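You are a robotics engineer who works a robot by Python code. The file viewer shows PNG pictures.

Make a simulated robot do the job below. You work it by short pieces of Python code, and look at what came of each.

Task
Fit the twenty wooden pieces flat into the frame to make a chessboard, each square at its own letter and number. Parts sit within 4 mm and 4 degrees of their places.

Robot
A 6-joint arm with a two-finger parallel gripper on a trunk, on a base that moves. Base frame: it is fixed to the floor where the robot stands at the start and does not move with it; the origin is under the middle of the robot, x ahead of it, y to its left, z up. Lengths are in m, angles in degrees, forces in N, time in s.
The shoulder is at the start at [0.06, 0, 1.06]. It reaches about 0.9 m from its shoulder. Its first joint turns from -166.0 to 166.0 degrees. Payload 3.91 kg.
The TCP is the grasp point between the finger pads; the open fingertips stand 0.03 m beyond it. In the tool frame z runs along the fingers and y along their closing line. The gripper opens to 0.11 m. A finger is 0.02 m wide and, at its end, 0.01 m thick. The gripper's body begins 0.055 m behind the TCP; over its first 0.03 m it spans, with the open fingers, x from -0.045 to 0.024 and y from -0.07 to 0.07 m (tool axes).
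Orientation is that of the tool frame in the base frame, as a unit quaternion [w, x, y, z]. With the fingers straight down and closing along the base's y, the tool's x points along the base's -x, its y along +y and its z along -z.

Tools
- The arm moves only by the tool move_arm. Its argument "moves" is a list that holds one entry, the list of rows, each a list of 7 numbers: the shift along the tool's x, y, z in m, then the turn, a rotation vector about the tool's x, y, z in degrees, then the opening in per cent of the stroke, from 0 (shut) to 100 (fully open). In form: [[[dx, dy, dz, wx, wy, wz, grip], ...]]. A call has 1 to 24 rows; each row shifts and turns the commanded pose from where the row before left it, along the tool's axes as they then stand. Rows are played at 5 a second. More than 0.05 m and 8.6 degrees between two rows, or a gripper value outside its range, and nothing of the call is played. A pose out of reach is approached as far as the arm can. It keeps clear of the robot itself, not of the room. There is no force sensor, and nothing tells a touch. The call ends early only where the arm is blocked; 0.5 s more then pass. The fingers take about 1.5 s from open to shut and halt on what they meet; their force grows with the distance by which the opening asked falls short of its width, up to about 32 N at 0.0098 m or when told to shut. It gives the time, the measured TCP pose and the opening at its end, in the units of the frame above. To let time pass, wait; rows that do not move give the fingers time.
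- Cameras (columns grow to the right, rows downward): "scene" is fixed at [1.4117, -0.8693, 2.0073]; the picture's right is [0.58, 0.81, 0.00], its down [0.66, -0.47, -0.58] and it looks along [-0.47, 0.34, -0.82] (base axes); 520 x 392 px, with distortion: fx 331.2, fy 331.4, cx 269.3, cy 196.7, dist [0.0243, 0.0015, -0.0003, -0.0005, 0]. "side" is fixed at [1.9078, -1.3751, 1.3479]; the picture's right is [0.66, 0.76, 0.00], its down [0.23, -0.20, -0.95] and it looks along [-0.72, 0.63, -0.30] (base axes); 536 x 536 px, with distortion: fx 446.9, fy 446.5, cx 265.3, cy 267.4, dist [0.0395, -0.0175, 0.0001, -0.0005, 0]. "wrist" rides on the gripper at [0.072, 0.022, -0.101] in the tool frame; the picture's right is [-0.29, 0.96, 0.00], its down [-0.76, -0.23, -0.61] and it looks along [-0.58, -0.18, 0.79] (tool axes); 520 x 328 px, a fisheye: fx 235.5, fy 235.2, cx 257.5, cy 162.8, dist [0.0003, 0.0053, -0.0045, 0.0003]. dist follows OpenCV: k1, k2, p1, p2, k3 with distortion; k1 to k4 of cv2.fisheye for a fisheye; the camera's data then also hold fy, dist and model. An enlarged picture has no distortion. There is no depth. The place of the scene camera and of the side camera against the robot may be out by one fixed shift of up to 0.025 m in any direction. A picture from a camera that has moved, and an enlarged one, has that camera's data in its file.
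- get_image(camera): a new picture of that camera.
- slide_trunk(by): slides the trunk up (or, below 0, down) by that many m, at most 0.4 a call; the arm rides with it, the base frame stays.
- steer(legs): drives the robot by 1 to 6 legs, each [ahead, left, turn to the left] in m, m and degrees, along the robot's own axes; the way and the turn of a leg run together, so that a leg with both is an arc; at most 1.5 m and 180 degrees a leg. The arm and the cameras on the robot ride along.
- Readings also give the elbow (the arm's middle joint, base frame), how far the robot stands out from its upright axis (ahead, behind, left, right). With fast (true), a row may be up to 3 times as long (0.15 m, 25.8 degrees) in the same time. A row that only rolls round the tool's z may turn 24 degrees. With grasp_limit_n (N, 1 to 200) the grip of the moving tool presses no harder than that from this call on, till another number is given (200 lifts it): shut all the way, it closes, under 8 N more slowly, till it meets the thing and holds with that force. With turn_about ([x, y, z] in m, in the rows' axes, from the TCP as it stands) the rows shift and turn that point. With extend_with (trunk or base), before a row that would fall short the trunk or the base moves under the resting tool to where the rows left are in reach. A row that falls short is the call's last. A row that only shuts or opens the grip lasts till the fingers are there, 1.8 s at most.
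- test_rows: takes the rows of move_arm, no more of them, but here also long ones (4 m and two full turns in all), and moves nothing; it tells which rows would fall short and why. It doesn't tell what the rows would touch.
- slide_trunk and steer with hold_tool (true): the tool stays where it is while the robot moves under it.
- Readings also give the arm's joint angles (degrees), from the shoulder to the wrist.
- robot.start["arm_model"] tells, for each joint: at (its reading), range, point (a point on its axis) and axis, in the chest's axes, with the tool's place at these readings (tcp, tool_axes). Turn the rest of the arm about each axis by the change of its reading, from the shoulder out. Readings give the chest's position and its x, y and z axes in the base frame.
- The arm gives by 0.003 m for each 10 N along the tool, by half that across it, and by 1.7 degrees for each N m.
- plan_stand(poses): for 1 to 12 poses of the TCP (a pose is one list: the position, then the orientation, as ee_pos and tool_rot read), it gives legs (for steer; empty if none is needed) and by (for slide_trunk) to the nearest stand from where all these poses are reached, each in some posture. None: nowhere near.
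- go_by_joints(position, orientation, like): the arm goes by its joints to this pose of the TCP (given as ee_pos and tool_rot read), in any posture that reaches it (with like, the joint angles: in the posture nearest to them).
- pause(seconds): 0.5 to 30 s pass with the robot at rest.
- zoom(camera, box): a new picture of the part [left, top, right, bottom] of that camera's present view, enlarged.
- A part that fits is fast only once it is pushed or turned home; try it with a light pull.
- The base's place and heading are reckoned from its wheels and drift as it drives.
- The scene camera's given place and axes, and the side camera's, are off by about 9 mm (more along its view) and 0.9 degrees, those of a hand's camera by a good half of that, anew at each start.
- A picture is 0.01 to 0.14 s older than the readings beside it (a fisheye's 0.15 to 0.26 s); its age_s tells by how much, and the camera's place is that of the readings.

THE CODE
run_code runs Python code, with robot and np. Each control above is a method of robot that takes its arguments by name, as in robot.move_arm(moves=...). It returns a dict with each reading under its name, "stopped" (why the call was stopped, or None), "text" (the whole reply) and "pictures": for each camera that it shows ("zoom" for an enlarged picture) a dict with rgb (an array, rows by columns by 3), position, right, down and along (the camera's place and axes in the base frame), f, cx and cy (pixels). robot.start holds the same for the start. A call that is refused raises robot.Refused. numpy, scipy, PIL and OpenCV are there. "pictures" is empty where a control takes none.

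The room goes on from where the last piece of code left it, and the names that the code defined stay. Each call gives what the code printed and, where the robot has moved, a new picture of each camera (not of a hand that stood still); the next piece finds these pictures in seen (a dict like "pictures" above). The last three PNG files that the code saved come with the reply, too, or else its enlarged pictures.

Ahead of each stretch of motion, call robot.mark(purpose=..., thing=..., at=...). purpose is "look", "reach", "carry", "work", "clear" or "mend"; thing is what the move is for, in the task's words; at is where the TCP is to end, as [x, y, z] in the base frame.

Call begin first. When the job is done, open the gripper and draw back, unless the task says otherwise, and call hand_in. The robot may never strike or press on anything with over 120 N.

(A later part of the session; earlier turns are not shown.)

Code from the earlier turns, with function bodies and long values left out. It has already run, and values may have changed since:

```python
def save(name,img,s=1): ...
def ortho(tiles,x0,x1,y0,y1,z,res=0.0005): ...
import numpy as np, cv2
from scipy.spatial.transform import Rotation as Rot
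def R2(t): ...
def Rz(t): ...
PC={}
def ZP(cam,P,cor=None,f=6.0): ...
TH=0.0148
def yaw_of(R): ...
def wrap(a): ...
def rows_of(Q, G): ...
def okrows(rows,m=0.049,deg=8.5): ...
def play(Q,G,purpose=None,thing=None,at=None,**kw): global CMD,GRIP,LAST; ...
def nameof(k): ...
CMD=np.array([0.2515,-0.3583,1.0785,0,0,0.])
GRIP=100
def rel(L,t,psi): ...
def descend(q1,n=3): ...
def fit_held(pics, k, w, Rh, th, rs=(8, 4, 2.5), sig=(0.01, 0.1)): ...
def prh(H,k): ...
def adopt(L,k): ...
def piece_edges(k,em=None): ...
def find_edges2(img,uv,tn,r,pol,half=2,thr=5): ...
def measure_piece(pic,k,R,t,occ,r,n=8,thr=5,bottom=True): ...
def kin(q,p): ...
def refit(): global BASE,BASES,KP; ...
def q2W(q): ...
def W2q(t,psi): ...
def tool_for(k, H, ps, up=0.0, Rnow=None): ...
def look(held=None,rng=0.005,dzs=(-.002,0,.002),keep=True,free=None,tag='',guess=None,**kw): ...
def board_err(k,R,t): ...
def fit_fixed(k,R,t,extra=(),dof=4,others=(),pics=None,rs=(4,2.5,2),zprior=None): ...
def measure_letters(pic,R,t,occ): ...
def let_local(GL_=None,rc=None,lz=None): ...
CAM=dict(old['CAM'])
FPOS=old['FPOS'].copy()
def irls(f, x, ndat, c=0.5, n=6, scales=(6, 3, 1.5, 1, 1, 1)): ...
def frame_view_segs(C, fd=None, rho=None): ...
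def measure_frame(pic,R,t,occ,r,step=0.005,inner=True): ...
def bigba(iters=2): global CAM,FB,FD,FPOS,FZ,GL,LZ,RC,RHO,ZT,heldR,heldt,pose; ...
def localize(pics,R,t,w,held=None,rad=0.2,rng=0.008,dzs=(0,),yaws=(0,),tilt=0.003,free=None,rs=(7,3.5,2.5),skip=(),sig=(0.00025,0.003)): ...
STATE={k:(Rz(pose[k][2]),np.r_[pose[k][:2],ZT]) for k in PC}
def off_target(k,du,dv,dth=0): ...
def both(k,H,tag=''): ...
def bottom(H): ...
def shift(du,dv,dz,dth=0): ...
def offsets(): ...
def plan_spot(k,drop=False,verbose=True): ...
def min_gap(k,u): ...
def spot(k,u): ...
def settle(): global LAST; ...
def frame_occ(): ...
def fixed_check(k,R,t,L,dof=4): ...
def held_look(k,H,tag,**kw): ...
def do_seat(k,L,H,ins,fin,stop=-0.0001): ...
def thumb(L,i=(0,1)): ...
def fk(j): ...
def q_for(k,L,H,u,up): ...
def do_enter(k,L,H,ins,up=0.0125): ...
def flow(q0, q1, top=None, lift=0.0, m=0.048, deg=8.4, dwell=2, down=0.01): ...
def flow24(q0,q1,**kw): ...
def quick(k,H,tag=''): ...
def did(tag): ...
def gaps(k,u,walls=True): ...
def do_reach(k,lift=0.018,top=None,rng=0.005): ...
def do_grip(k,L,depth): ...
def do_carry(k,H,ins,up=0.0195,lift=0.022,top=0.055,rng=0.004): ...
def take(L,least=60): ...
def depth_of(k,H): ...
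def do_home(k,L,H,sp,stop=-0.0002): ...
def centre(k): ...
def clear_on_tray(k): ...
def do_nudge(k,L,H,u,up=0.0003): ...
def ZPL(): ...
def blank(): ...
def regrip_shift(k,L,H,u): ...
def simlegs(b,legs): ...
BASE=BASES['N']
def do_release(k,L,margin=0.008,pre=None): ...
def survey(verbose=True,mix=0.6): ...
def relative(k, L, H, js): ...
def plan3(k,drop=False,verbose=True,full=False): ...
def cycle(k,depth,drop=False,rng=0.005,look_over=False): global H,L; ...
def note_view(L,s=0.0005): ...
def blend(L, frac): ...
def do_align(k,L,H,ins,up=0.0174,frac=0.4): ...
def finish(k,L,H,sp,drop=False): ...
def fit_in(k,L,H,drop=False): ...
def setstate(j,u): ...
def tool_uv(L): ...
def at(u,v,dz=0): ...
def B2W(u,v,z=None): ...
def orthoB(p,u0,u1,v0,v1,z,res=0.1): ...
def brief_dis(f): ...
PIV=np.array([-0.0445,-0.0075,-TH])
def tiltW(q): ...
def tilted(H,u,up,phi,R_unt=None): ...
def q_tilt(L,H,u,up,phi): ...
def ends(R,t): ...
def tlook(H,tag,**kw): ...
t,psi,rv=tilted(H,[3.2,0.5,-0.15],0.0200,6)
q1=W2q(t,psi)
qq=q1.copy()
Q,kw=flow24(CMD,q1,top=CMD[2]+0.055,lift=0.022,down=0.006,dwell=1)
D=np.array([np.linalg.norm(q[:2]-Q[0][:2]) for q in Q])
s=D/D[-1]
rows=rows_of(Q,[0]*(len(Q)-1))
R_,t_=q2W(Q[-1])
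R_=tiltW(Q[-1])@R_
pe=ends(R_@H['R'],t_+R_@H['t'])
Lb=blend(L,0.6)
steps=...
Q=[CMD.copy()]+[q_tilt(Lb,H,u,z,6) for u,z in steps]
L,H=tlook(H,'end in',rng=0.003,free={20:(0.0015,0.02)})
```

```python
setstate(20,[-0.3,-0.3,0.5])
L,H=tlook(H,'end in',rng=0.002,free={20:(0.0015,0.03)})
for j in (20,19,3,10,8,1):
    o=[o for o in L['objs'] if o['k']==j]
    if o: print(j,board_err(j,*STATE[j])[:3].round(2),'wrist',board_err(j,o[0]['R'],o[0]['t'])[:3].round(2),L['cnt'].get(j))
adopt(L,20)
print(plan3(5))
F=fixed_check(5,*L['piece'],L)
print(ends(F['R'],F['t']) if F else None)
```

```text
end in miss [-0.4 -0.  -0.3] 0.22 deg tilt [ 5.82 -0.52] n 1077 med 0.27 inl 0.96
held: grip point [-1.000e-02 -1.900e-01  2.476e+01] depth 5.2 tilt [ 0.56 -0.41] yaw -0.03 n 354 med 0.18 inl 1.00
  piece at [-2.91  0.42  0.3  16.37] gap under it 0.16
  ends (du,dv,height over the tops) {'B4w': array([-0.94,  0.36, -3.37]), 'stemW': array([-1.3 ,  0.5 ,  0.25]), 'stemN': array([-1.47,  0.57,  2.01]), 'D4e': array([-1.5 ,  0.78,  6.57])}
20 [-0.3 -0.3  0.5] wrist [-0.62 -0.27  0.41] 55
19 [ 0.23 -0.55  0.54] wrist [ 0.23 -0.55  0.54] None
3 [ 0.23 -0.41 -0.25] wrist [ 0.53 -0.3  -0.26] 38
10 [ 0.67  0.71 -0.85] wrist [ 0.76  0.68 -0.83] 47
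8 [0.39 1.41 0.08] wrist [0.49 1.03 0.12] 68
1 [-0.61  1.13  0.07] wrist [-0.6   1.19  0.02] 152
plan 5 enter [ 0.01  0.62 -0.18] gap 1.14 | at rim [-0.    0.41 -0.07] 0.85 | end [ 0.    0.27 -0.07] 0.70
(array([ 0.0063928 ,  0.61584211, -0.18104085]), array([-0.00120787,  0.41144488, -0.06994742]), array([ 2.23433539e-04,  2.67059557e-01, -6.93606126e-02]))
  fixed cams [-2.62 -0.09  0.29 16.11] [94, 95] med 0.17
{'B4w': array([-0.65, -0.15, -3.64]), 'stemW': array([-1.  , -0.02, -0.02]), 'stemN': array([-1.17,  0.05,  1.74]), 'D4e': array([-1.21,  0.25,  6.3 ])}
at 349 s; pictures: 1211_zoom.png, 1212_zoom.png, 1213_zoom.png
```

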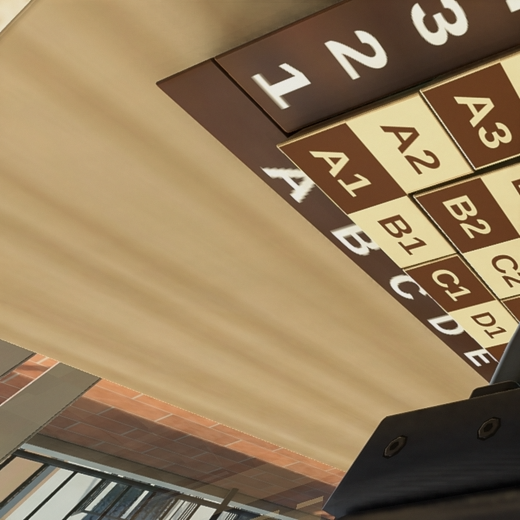

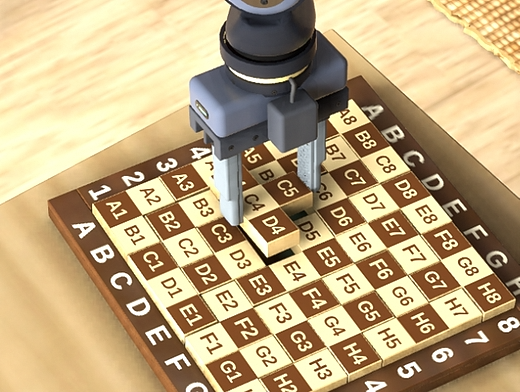

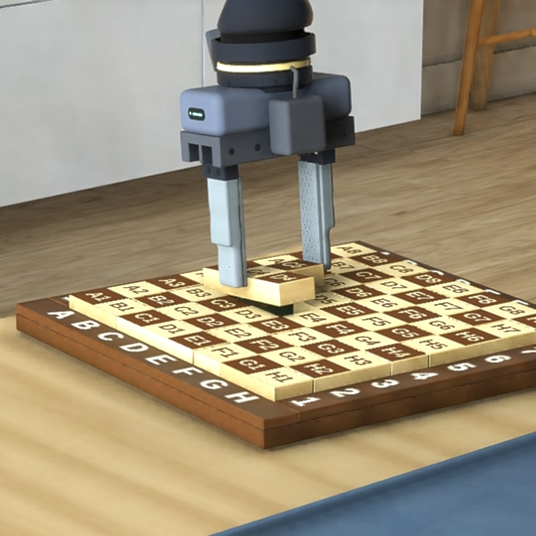

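```python
uu=[0.0,0.65,-0.05]
steps=[([-0.3,0.6,0.1],0.0119,5.8),(uu,0.0121,4.8),(uu,0.0122,3.4),(uu,0.0122,2.0),(uu,0.0120,0.8),(uu,0.0117,0),(uu,0.0117,0),(uu,0.0117,0)]
Q=[CMD.copy()]+[q_tilt(L,H,u,z,p) for u,z,p in steps]
np.set_printoptions(suppress=True)
print(np.array(rows_of(Q,[0]*(len(Q)-1))).round(4))
r=play(Q,0,'carry',nameof(5))
L,H=tlook(H,'levelled',rng=0.003)
for j in (20,19,3,10,8,1):
    o=[o for o in L['objs'] if o['k']==j]
    if o: print(j,board_err(j,*STATE[j])[:3].round(2),'wrist',board_err(j,o[0]['R'],o[0]['t'])[:3].round(2),L['cnt'].get(j))
F=fixed_check(5,*L['piece'],L)
save('a.png',L['pics'][0]['rgb'],1.5); save('b.png',ZP('scene',B2W(70,110,ZPL()),CAM['scene'],f=10.)['rgb'],1.5); save('c.png',ZP('side',B2W(70,110,ZPL()),CAM['side'],f=12.)['rgb'],1.5)
```

```text
[[-0.001   0.0002  0.0001 -0.026   0.2     0.167   0.    ]
 [-0.001   0.0001  0.0006  0.0161  1.      0.1494  0.    ]
 [-0.001   0.      0.001   0.0032  1.4    -0.      0.    ]
 [-0.001   0.      0.0011  0.0032  1.4     0.      0.    ]
 [-0.0008  0.      0.0011  0.0027  1.2    -0.      0.    ]
 [-0.0005  0.      0.0009  0.0018  0.8     0.      0.    ]
 [ 0.      0.      0.      0.      0.      0.      0.    ]
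 [ 0.      0.      0.      0.      0.      0.      0.    ]]
levelled miss [-0.2 -0.  -0.4] 0.09 deg tilt [-0.    0.11] n 1062 med 0.26 inl 0.97
held: grip point [ 0.04 -0.17 24.7 ] depth 5.3 tilt [ 0.51 -0.37] yaw -0.02 n 369 med 0.13 inl 1.00
  piece at [ 0.26  0.65 -0.18 11.75] gap under it 1.03
  ends (du,dv,height over the tops) {'B4w': array([ 0.37,  0.91, -3.5 ]), 'stemW': array([ 0.46,  0.81, -2.99]), 'stemN': array([ 0.5 ,  0.77, -2.74]), 'D4e': array([ 0.36,  0.63, -2.73])}
20 [-0.62 -0.27  0.41] wrist [-0.58 -0.3   0.37] 63
19 [ 0.23 -0.55  0.54] wrist [ 0.23 -0.55  0.54] None
3 [ 0.23 -0.41 -0.25] wrist [ 0.47 -0.29 -0.27] 40
10 [ 0.67  0.71 -0.85] wrist [ 0.76  0.69 -0.82] 31
8 [0.39 1.41 0.08] wrist [0.49 1.03 0.13] 71
1 [-0.61  1.13  0.07] wrist [-0.6   1.19  0.03] 175
  fixed cams [ 0.51  0.31 -0.32 11.56] [53, 70] med 0.12
at 351 s; pictures: scene, wrist, side, a.png, b.png, c.png
```

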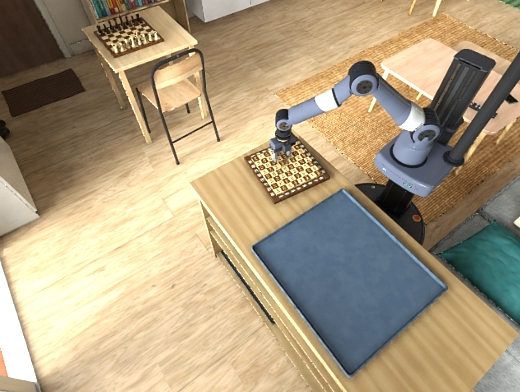

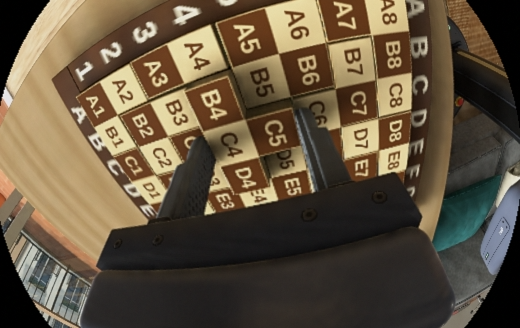

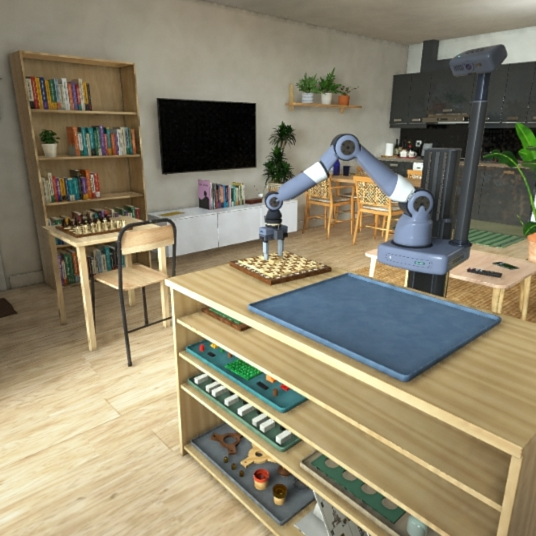

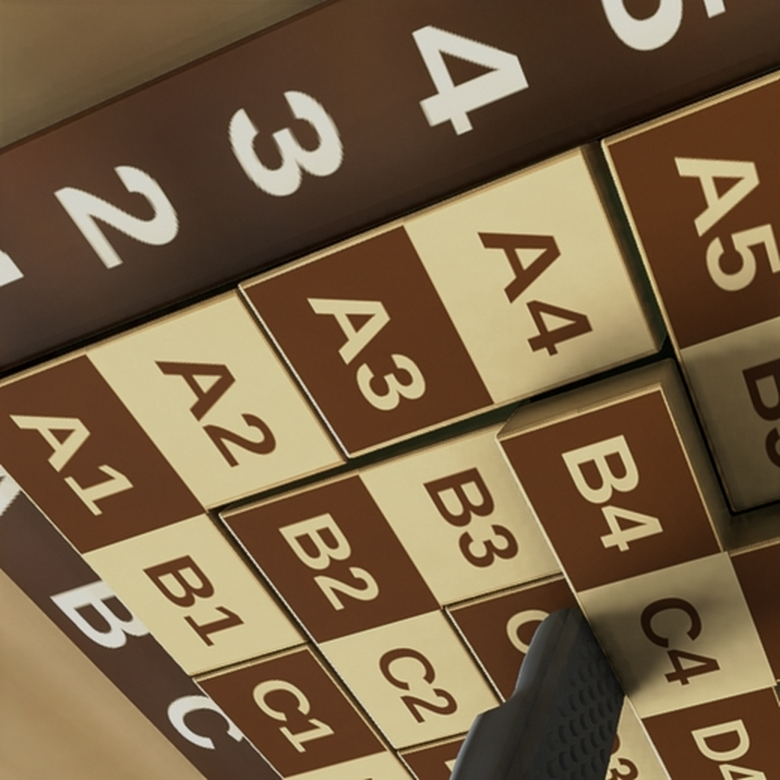

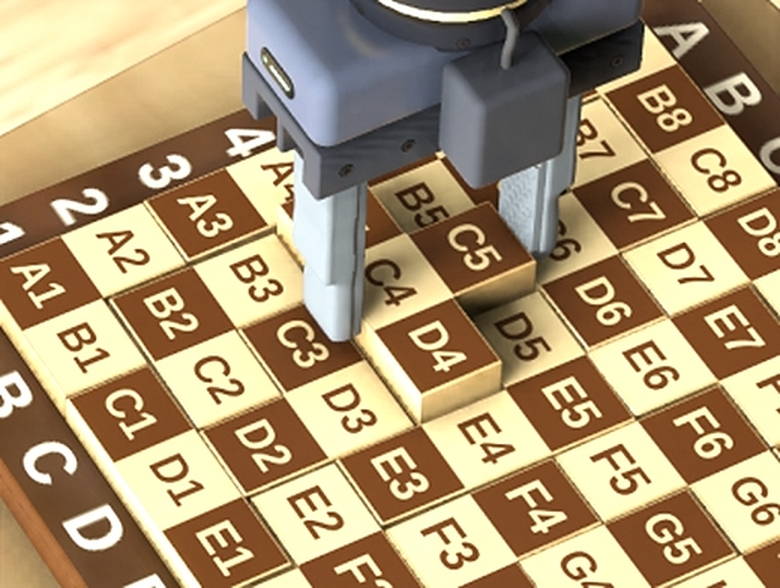

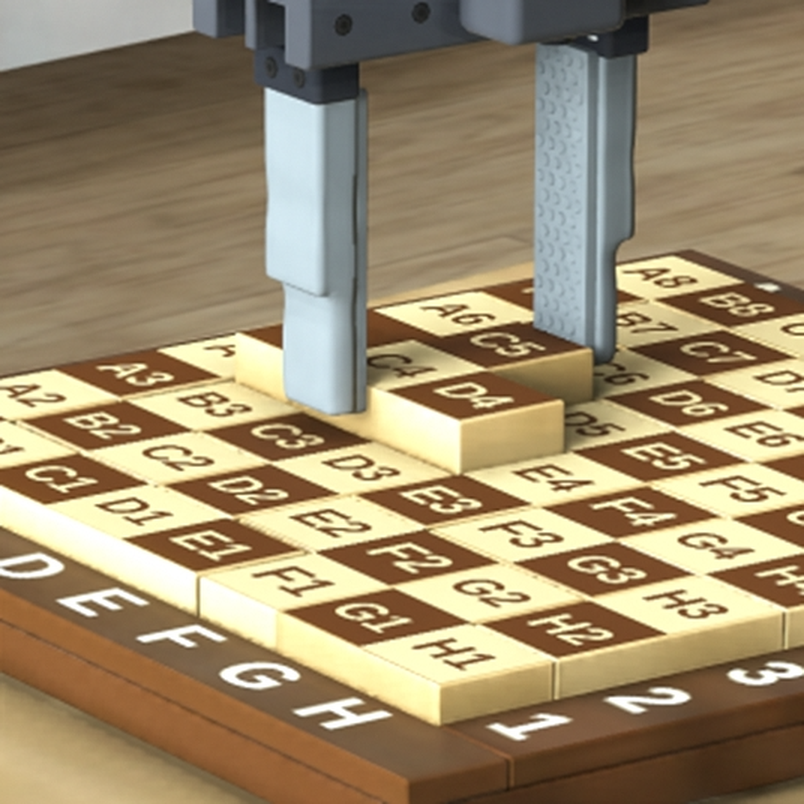

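```python
i1=np.array([0.15,0.6,-0.18]); fin=np.array([0.1,0.45,-0.15])
stop=depth_of(5,H)+0.0012
L,H=do_home(5,L,H,(i1,i1,fin),stop); take(L)
print(L['ok'],stop,ends(*L['piece']))
if L['ok']:
    L=do_release(5,L)
save('a.png',L['pics'][0]['rgb'],1.5); save('b.png',ZP('scene',B2W(70,110,ZPL()),CAM['scene'],f=10.)['rgb'],1.5); save('c.png',ZP('side',B2W(70,110,ZPL()),CAM['side'],f=12.)['rgb'],1.5)
```

```text
home: rows 5 took 1.1
down miss [-0.4 -0.5  0.4] 0.07 deg tilt [-0.    0.07] n 1038 med 0.24 inl 0.96
held: grip point [ 0.05 -0.16 24.67] depth 5.3 tilt [ 0.51 -0.37] yaw -0.04 n 314 med 0.11 inl 1.00
  piece at [-0.13 -0.03 -0.17  7.27] gap under it 0.59
True 0.006501362650386779 {'B4w': array([-0.02,  0.21, -7.97]), 'stemW': array([ 0.07,  0.12, -7.48]), 'stemN': array([ 0.11,  0.08, -7.24]), 'D4e': array([-0.02, -0.05, -7.2 ])}
let go miss [ 0.3  0.2 -0.7] 0.00 deg tilt [0.01 0.14] n 1314 med 0.22 inl 0.97
  LIES 5 [ 0.29  1.04 -0.18  0.  ] points 218
  fixed cams [ 0.36  1.04  0.02 -0.16] [68, 66] med 0.20
at 353 s; pictures: scene, wrist, side, a.png, b.png, c.png
```

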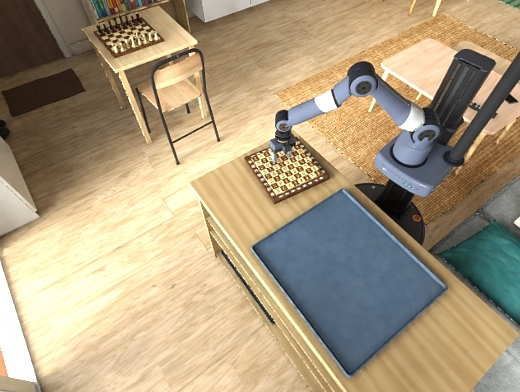

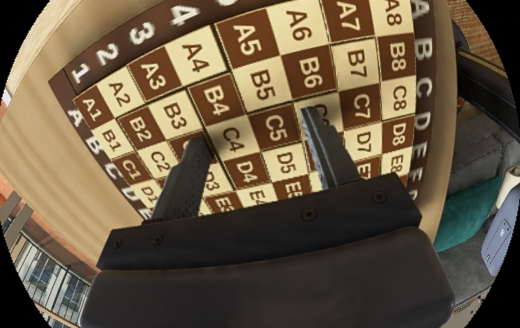

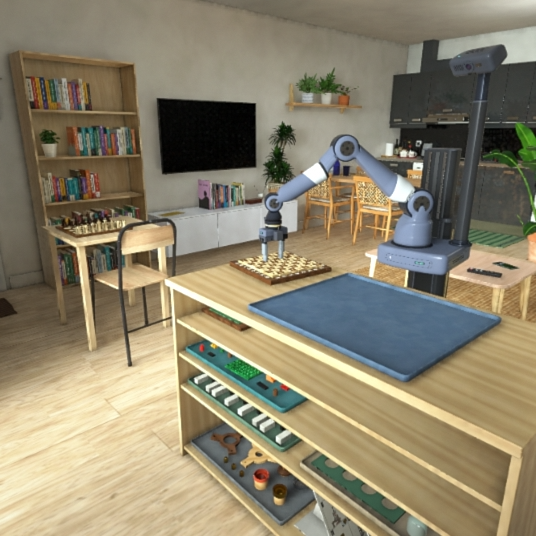

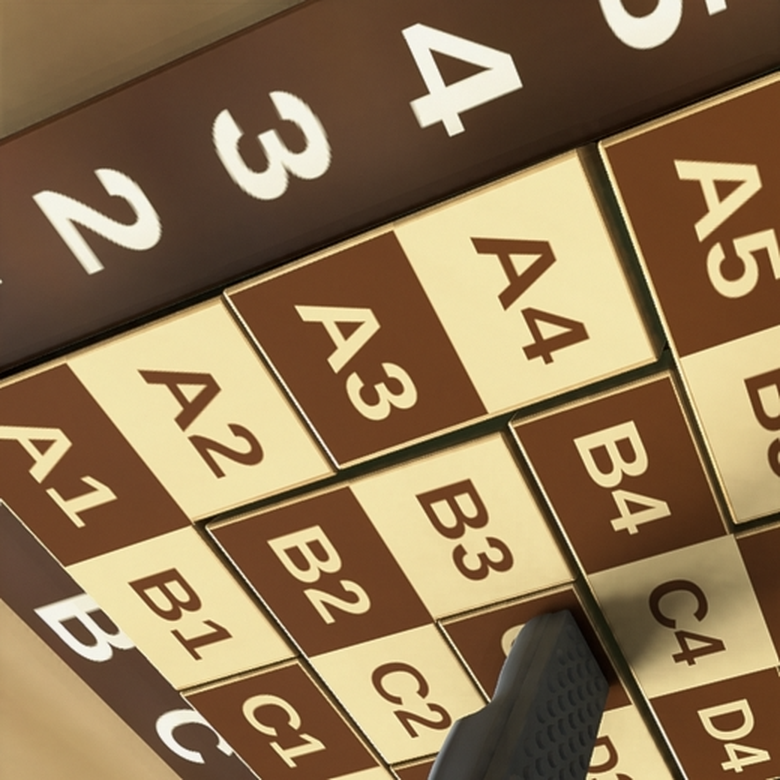

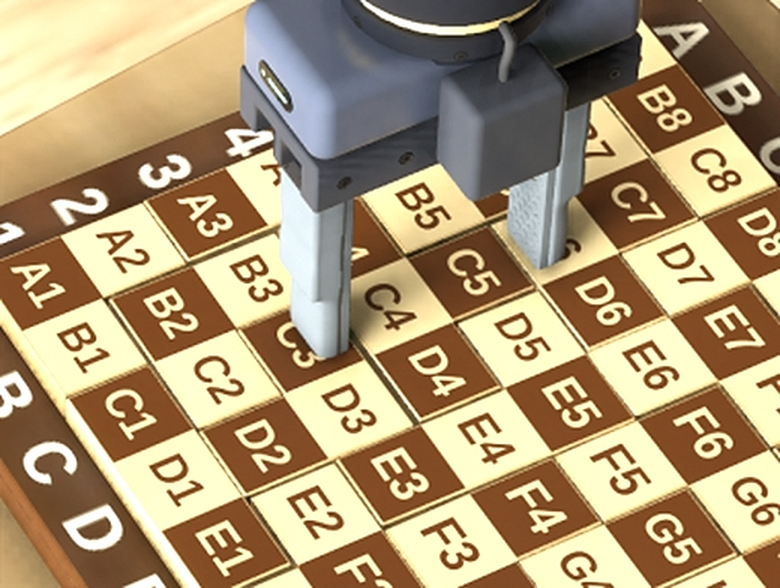

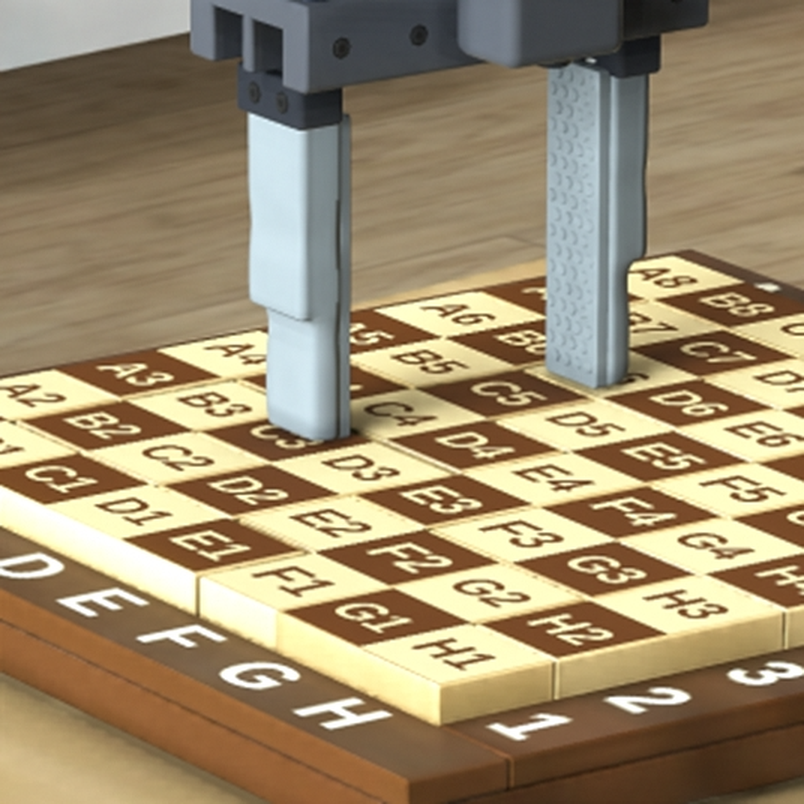

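```python
q0=CMD.copy(); dxy=Rz(BASE[3]).T@np.array([0.02,0.12,0])
prof=[(0,0.010),(0.02,0.032),(0.14,0.070),(0.36,0.106),(0.62,0.133),(0.85,0.148),(0.97,0.154),(1,0.155),(1,0.155)]
Q=[q0]
for s_,z_ in prof:
    q=q0.copy(); q[:3]+=dxy*s_; q[2]+=z_; Q.append(q)
G=[GRIP,GRIP,80,100,100,100,100,100,100]
rows=rows_of(Q,G); assert okrows(rows)
print(robot.test_rows(moves=[[list(map(float,r)) for r in rows]])['text'])
r=play(Q,G,'clear',nameof(5)); print(r['grip_width'],r['ee_pos'])
sv,pics=survey(verbose='all')
im=ortho(pics[:2],0.49,0.82,-0.38,-0.05,ZPL(),0.0003); save('a.png',im)
save('b.png',ZP('side',B2W(120,120,ZPL()),CAM['side'],f=4.5)['rgb'],2)
```

```text
every row is in reach
0.11 [0.6328, -0.11, 1.0162]
frame letters off by [ 0.14 -0.08] 13
  12 was [ 0.37 -0.14 -0.31] seen [ 0.37 -0.14 -0.31 -0.08] 128 0.11
  13 was [ 0.51 -0.38  0.35] seen [ 0.52 -0.4   0.36 -0.02] 240 0.18
  18 was [ 0.77 -0.7  -0.32] seen [ 0.78 -0.71 -0.32  0.04] 112 0.16
  15 was [0.95 0.25 0.25] seen [ 0.94  0.25  0.27 -0.13] 224 0.15
  14 was [ 1.1   0.69 -0.17] seen [ 1.1   0.67 -0.18 -0.13] 112 0.10
  11 was [0.97 0.04 0.49] seen [0.98 0.03 0.57 0.05] 126 0.17
  16 was [ 0.83  0.31 -0.58] seen [ 0.76  0.08 -0.58 -0.01] 128 0.24
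  20 was [-0.58 -0.31  0.37] seen [-0.85 -0.6   0.45 -0.01] 110 0.28
  19 was [ 0.23 -0.55  0.54] seen [ 0.22 -0.56  0.56  0.01] 128 0.12
  3 was [ 0.23 -0.41 -0.25] seen [ 0.31 -0.52 -0.33 -0.12] 224 0.22
  7 was [ 0.12 -0.04 -0.14] seen [ 0.15 -0.35 -0.03  0.02] 127 0.19
  10 was [ 0.67  0.71 -0.85] seen [ 0.57  0.78 -0.9  -0.18] 232 0.15
  17 was [-0.01  0.12  0.08] seen [-0.02  0.12  0.1  -0.03] 128 0.19
  2 was [-0.09  0.04 -0.09] seen [-0.09  0.04 -0.11 -0.02] 348 0.22
  4 was [0.32 0.75 0.3 ] seen [0.54 0.66 0.57 0.09] 122 0.17
  6 was [-0.07 -0.    0.3 ] seen [-0.04 -0.22  0.22  0.02] 256 0.19
  8 was [0.5  1.03 0.13] seen [ 0.39  1.42  0.12 -0.24] 220 0.17
  9 was [-0.01  0.68 -0.1 ] seen [-0.15  0.73 -0.43 -0.07] 214 0.23
  1 was [-0.6   1.19  0.02] seen [-0.67  1.37  0.15 -0.06] 255 0.20
  5 was [ 0.29  1.04 -0.18] seen [ 0.27  1.24 -0.1  -0.09] 373 0.22
at 355 s; pictures: scene, wrist, side, a.png, b.png
```

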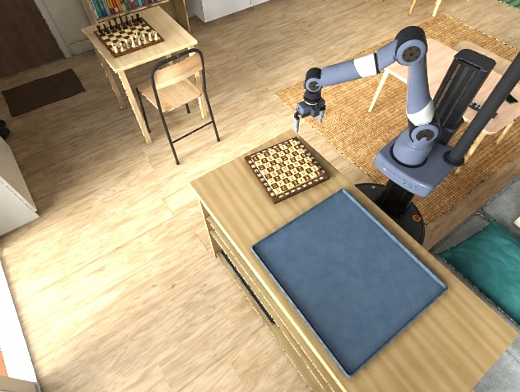

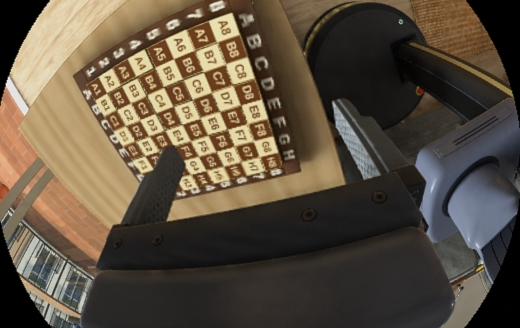

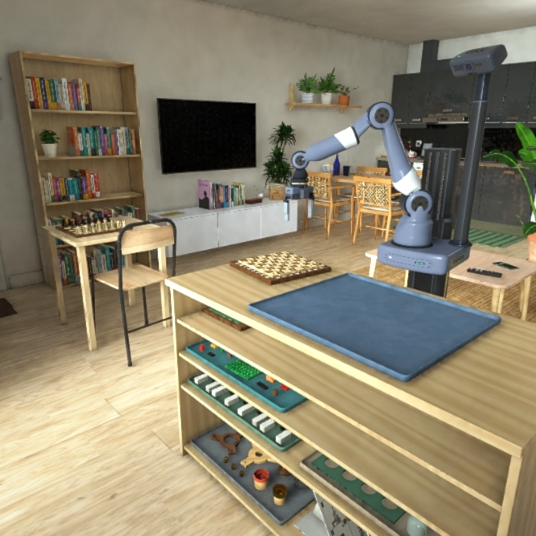

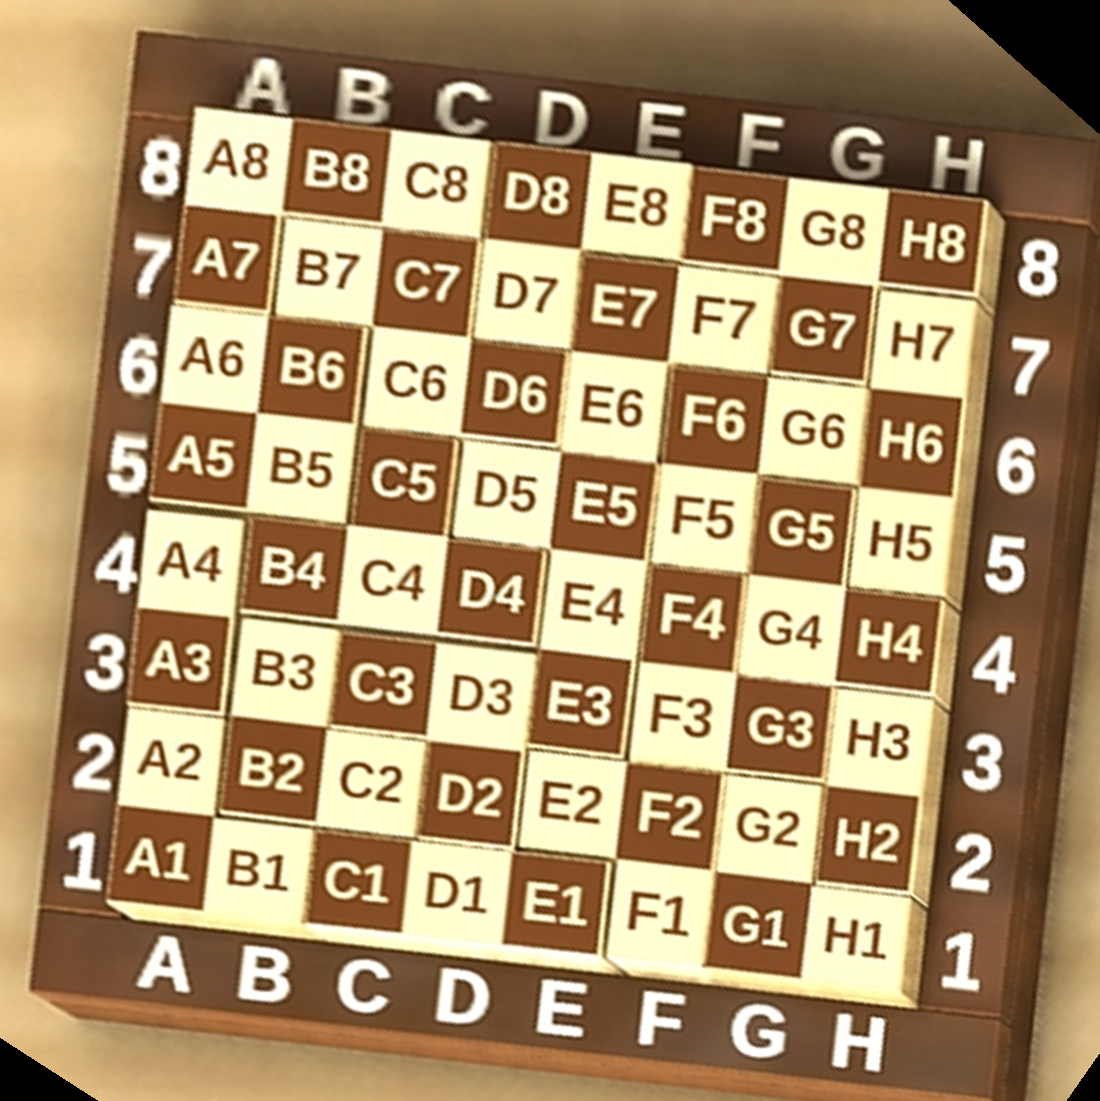

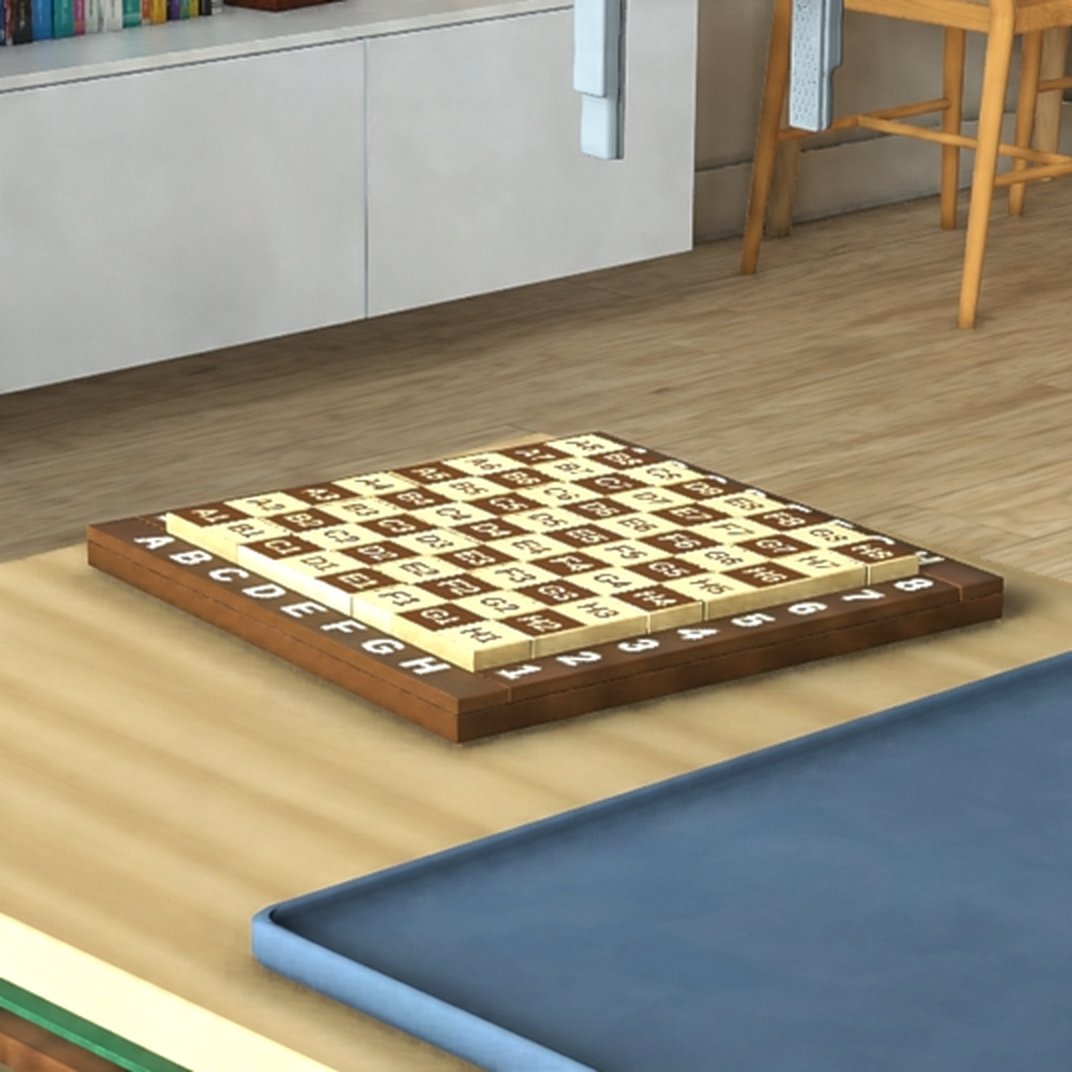

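Request:
hand_in()

```text
Handed in.
```

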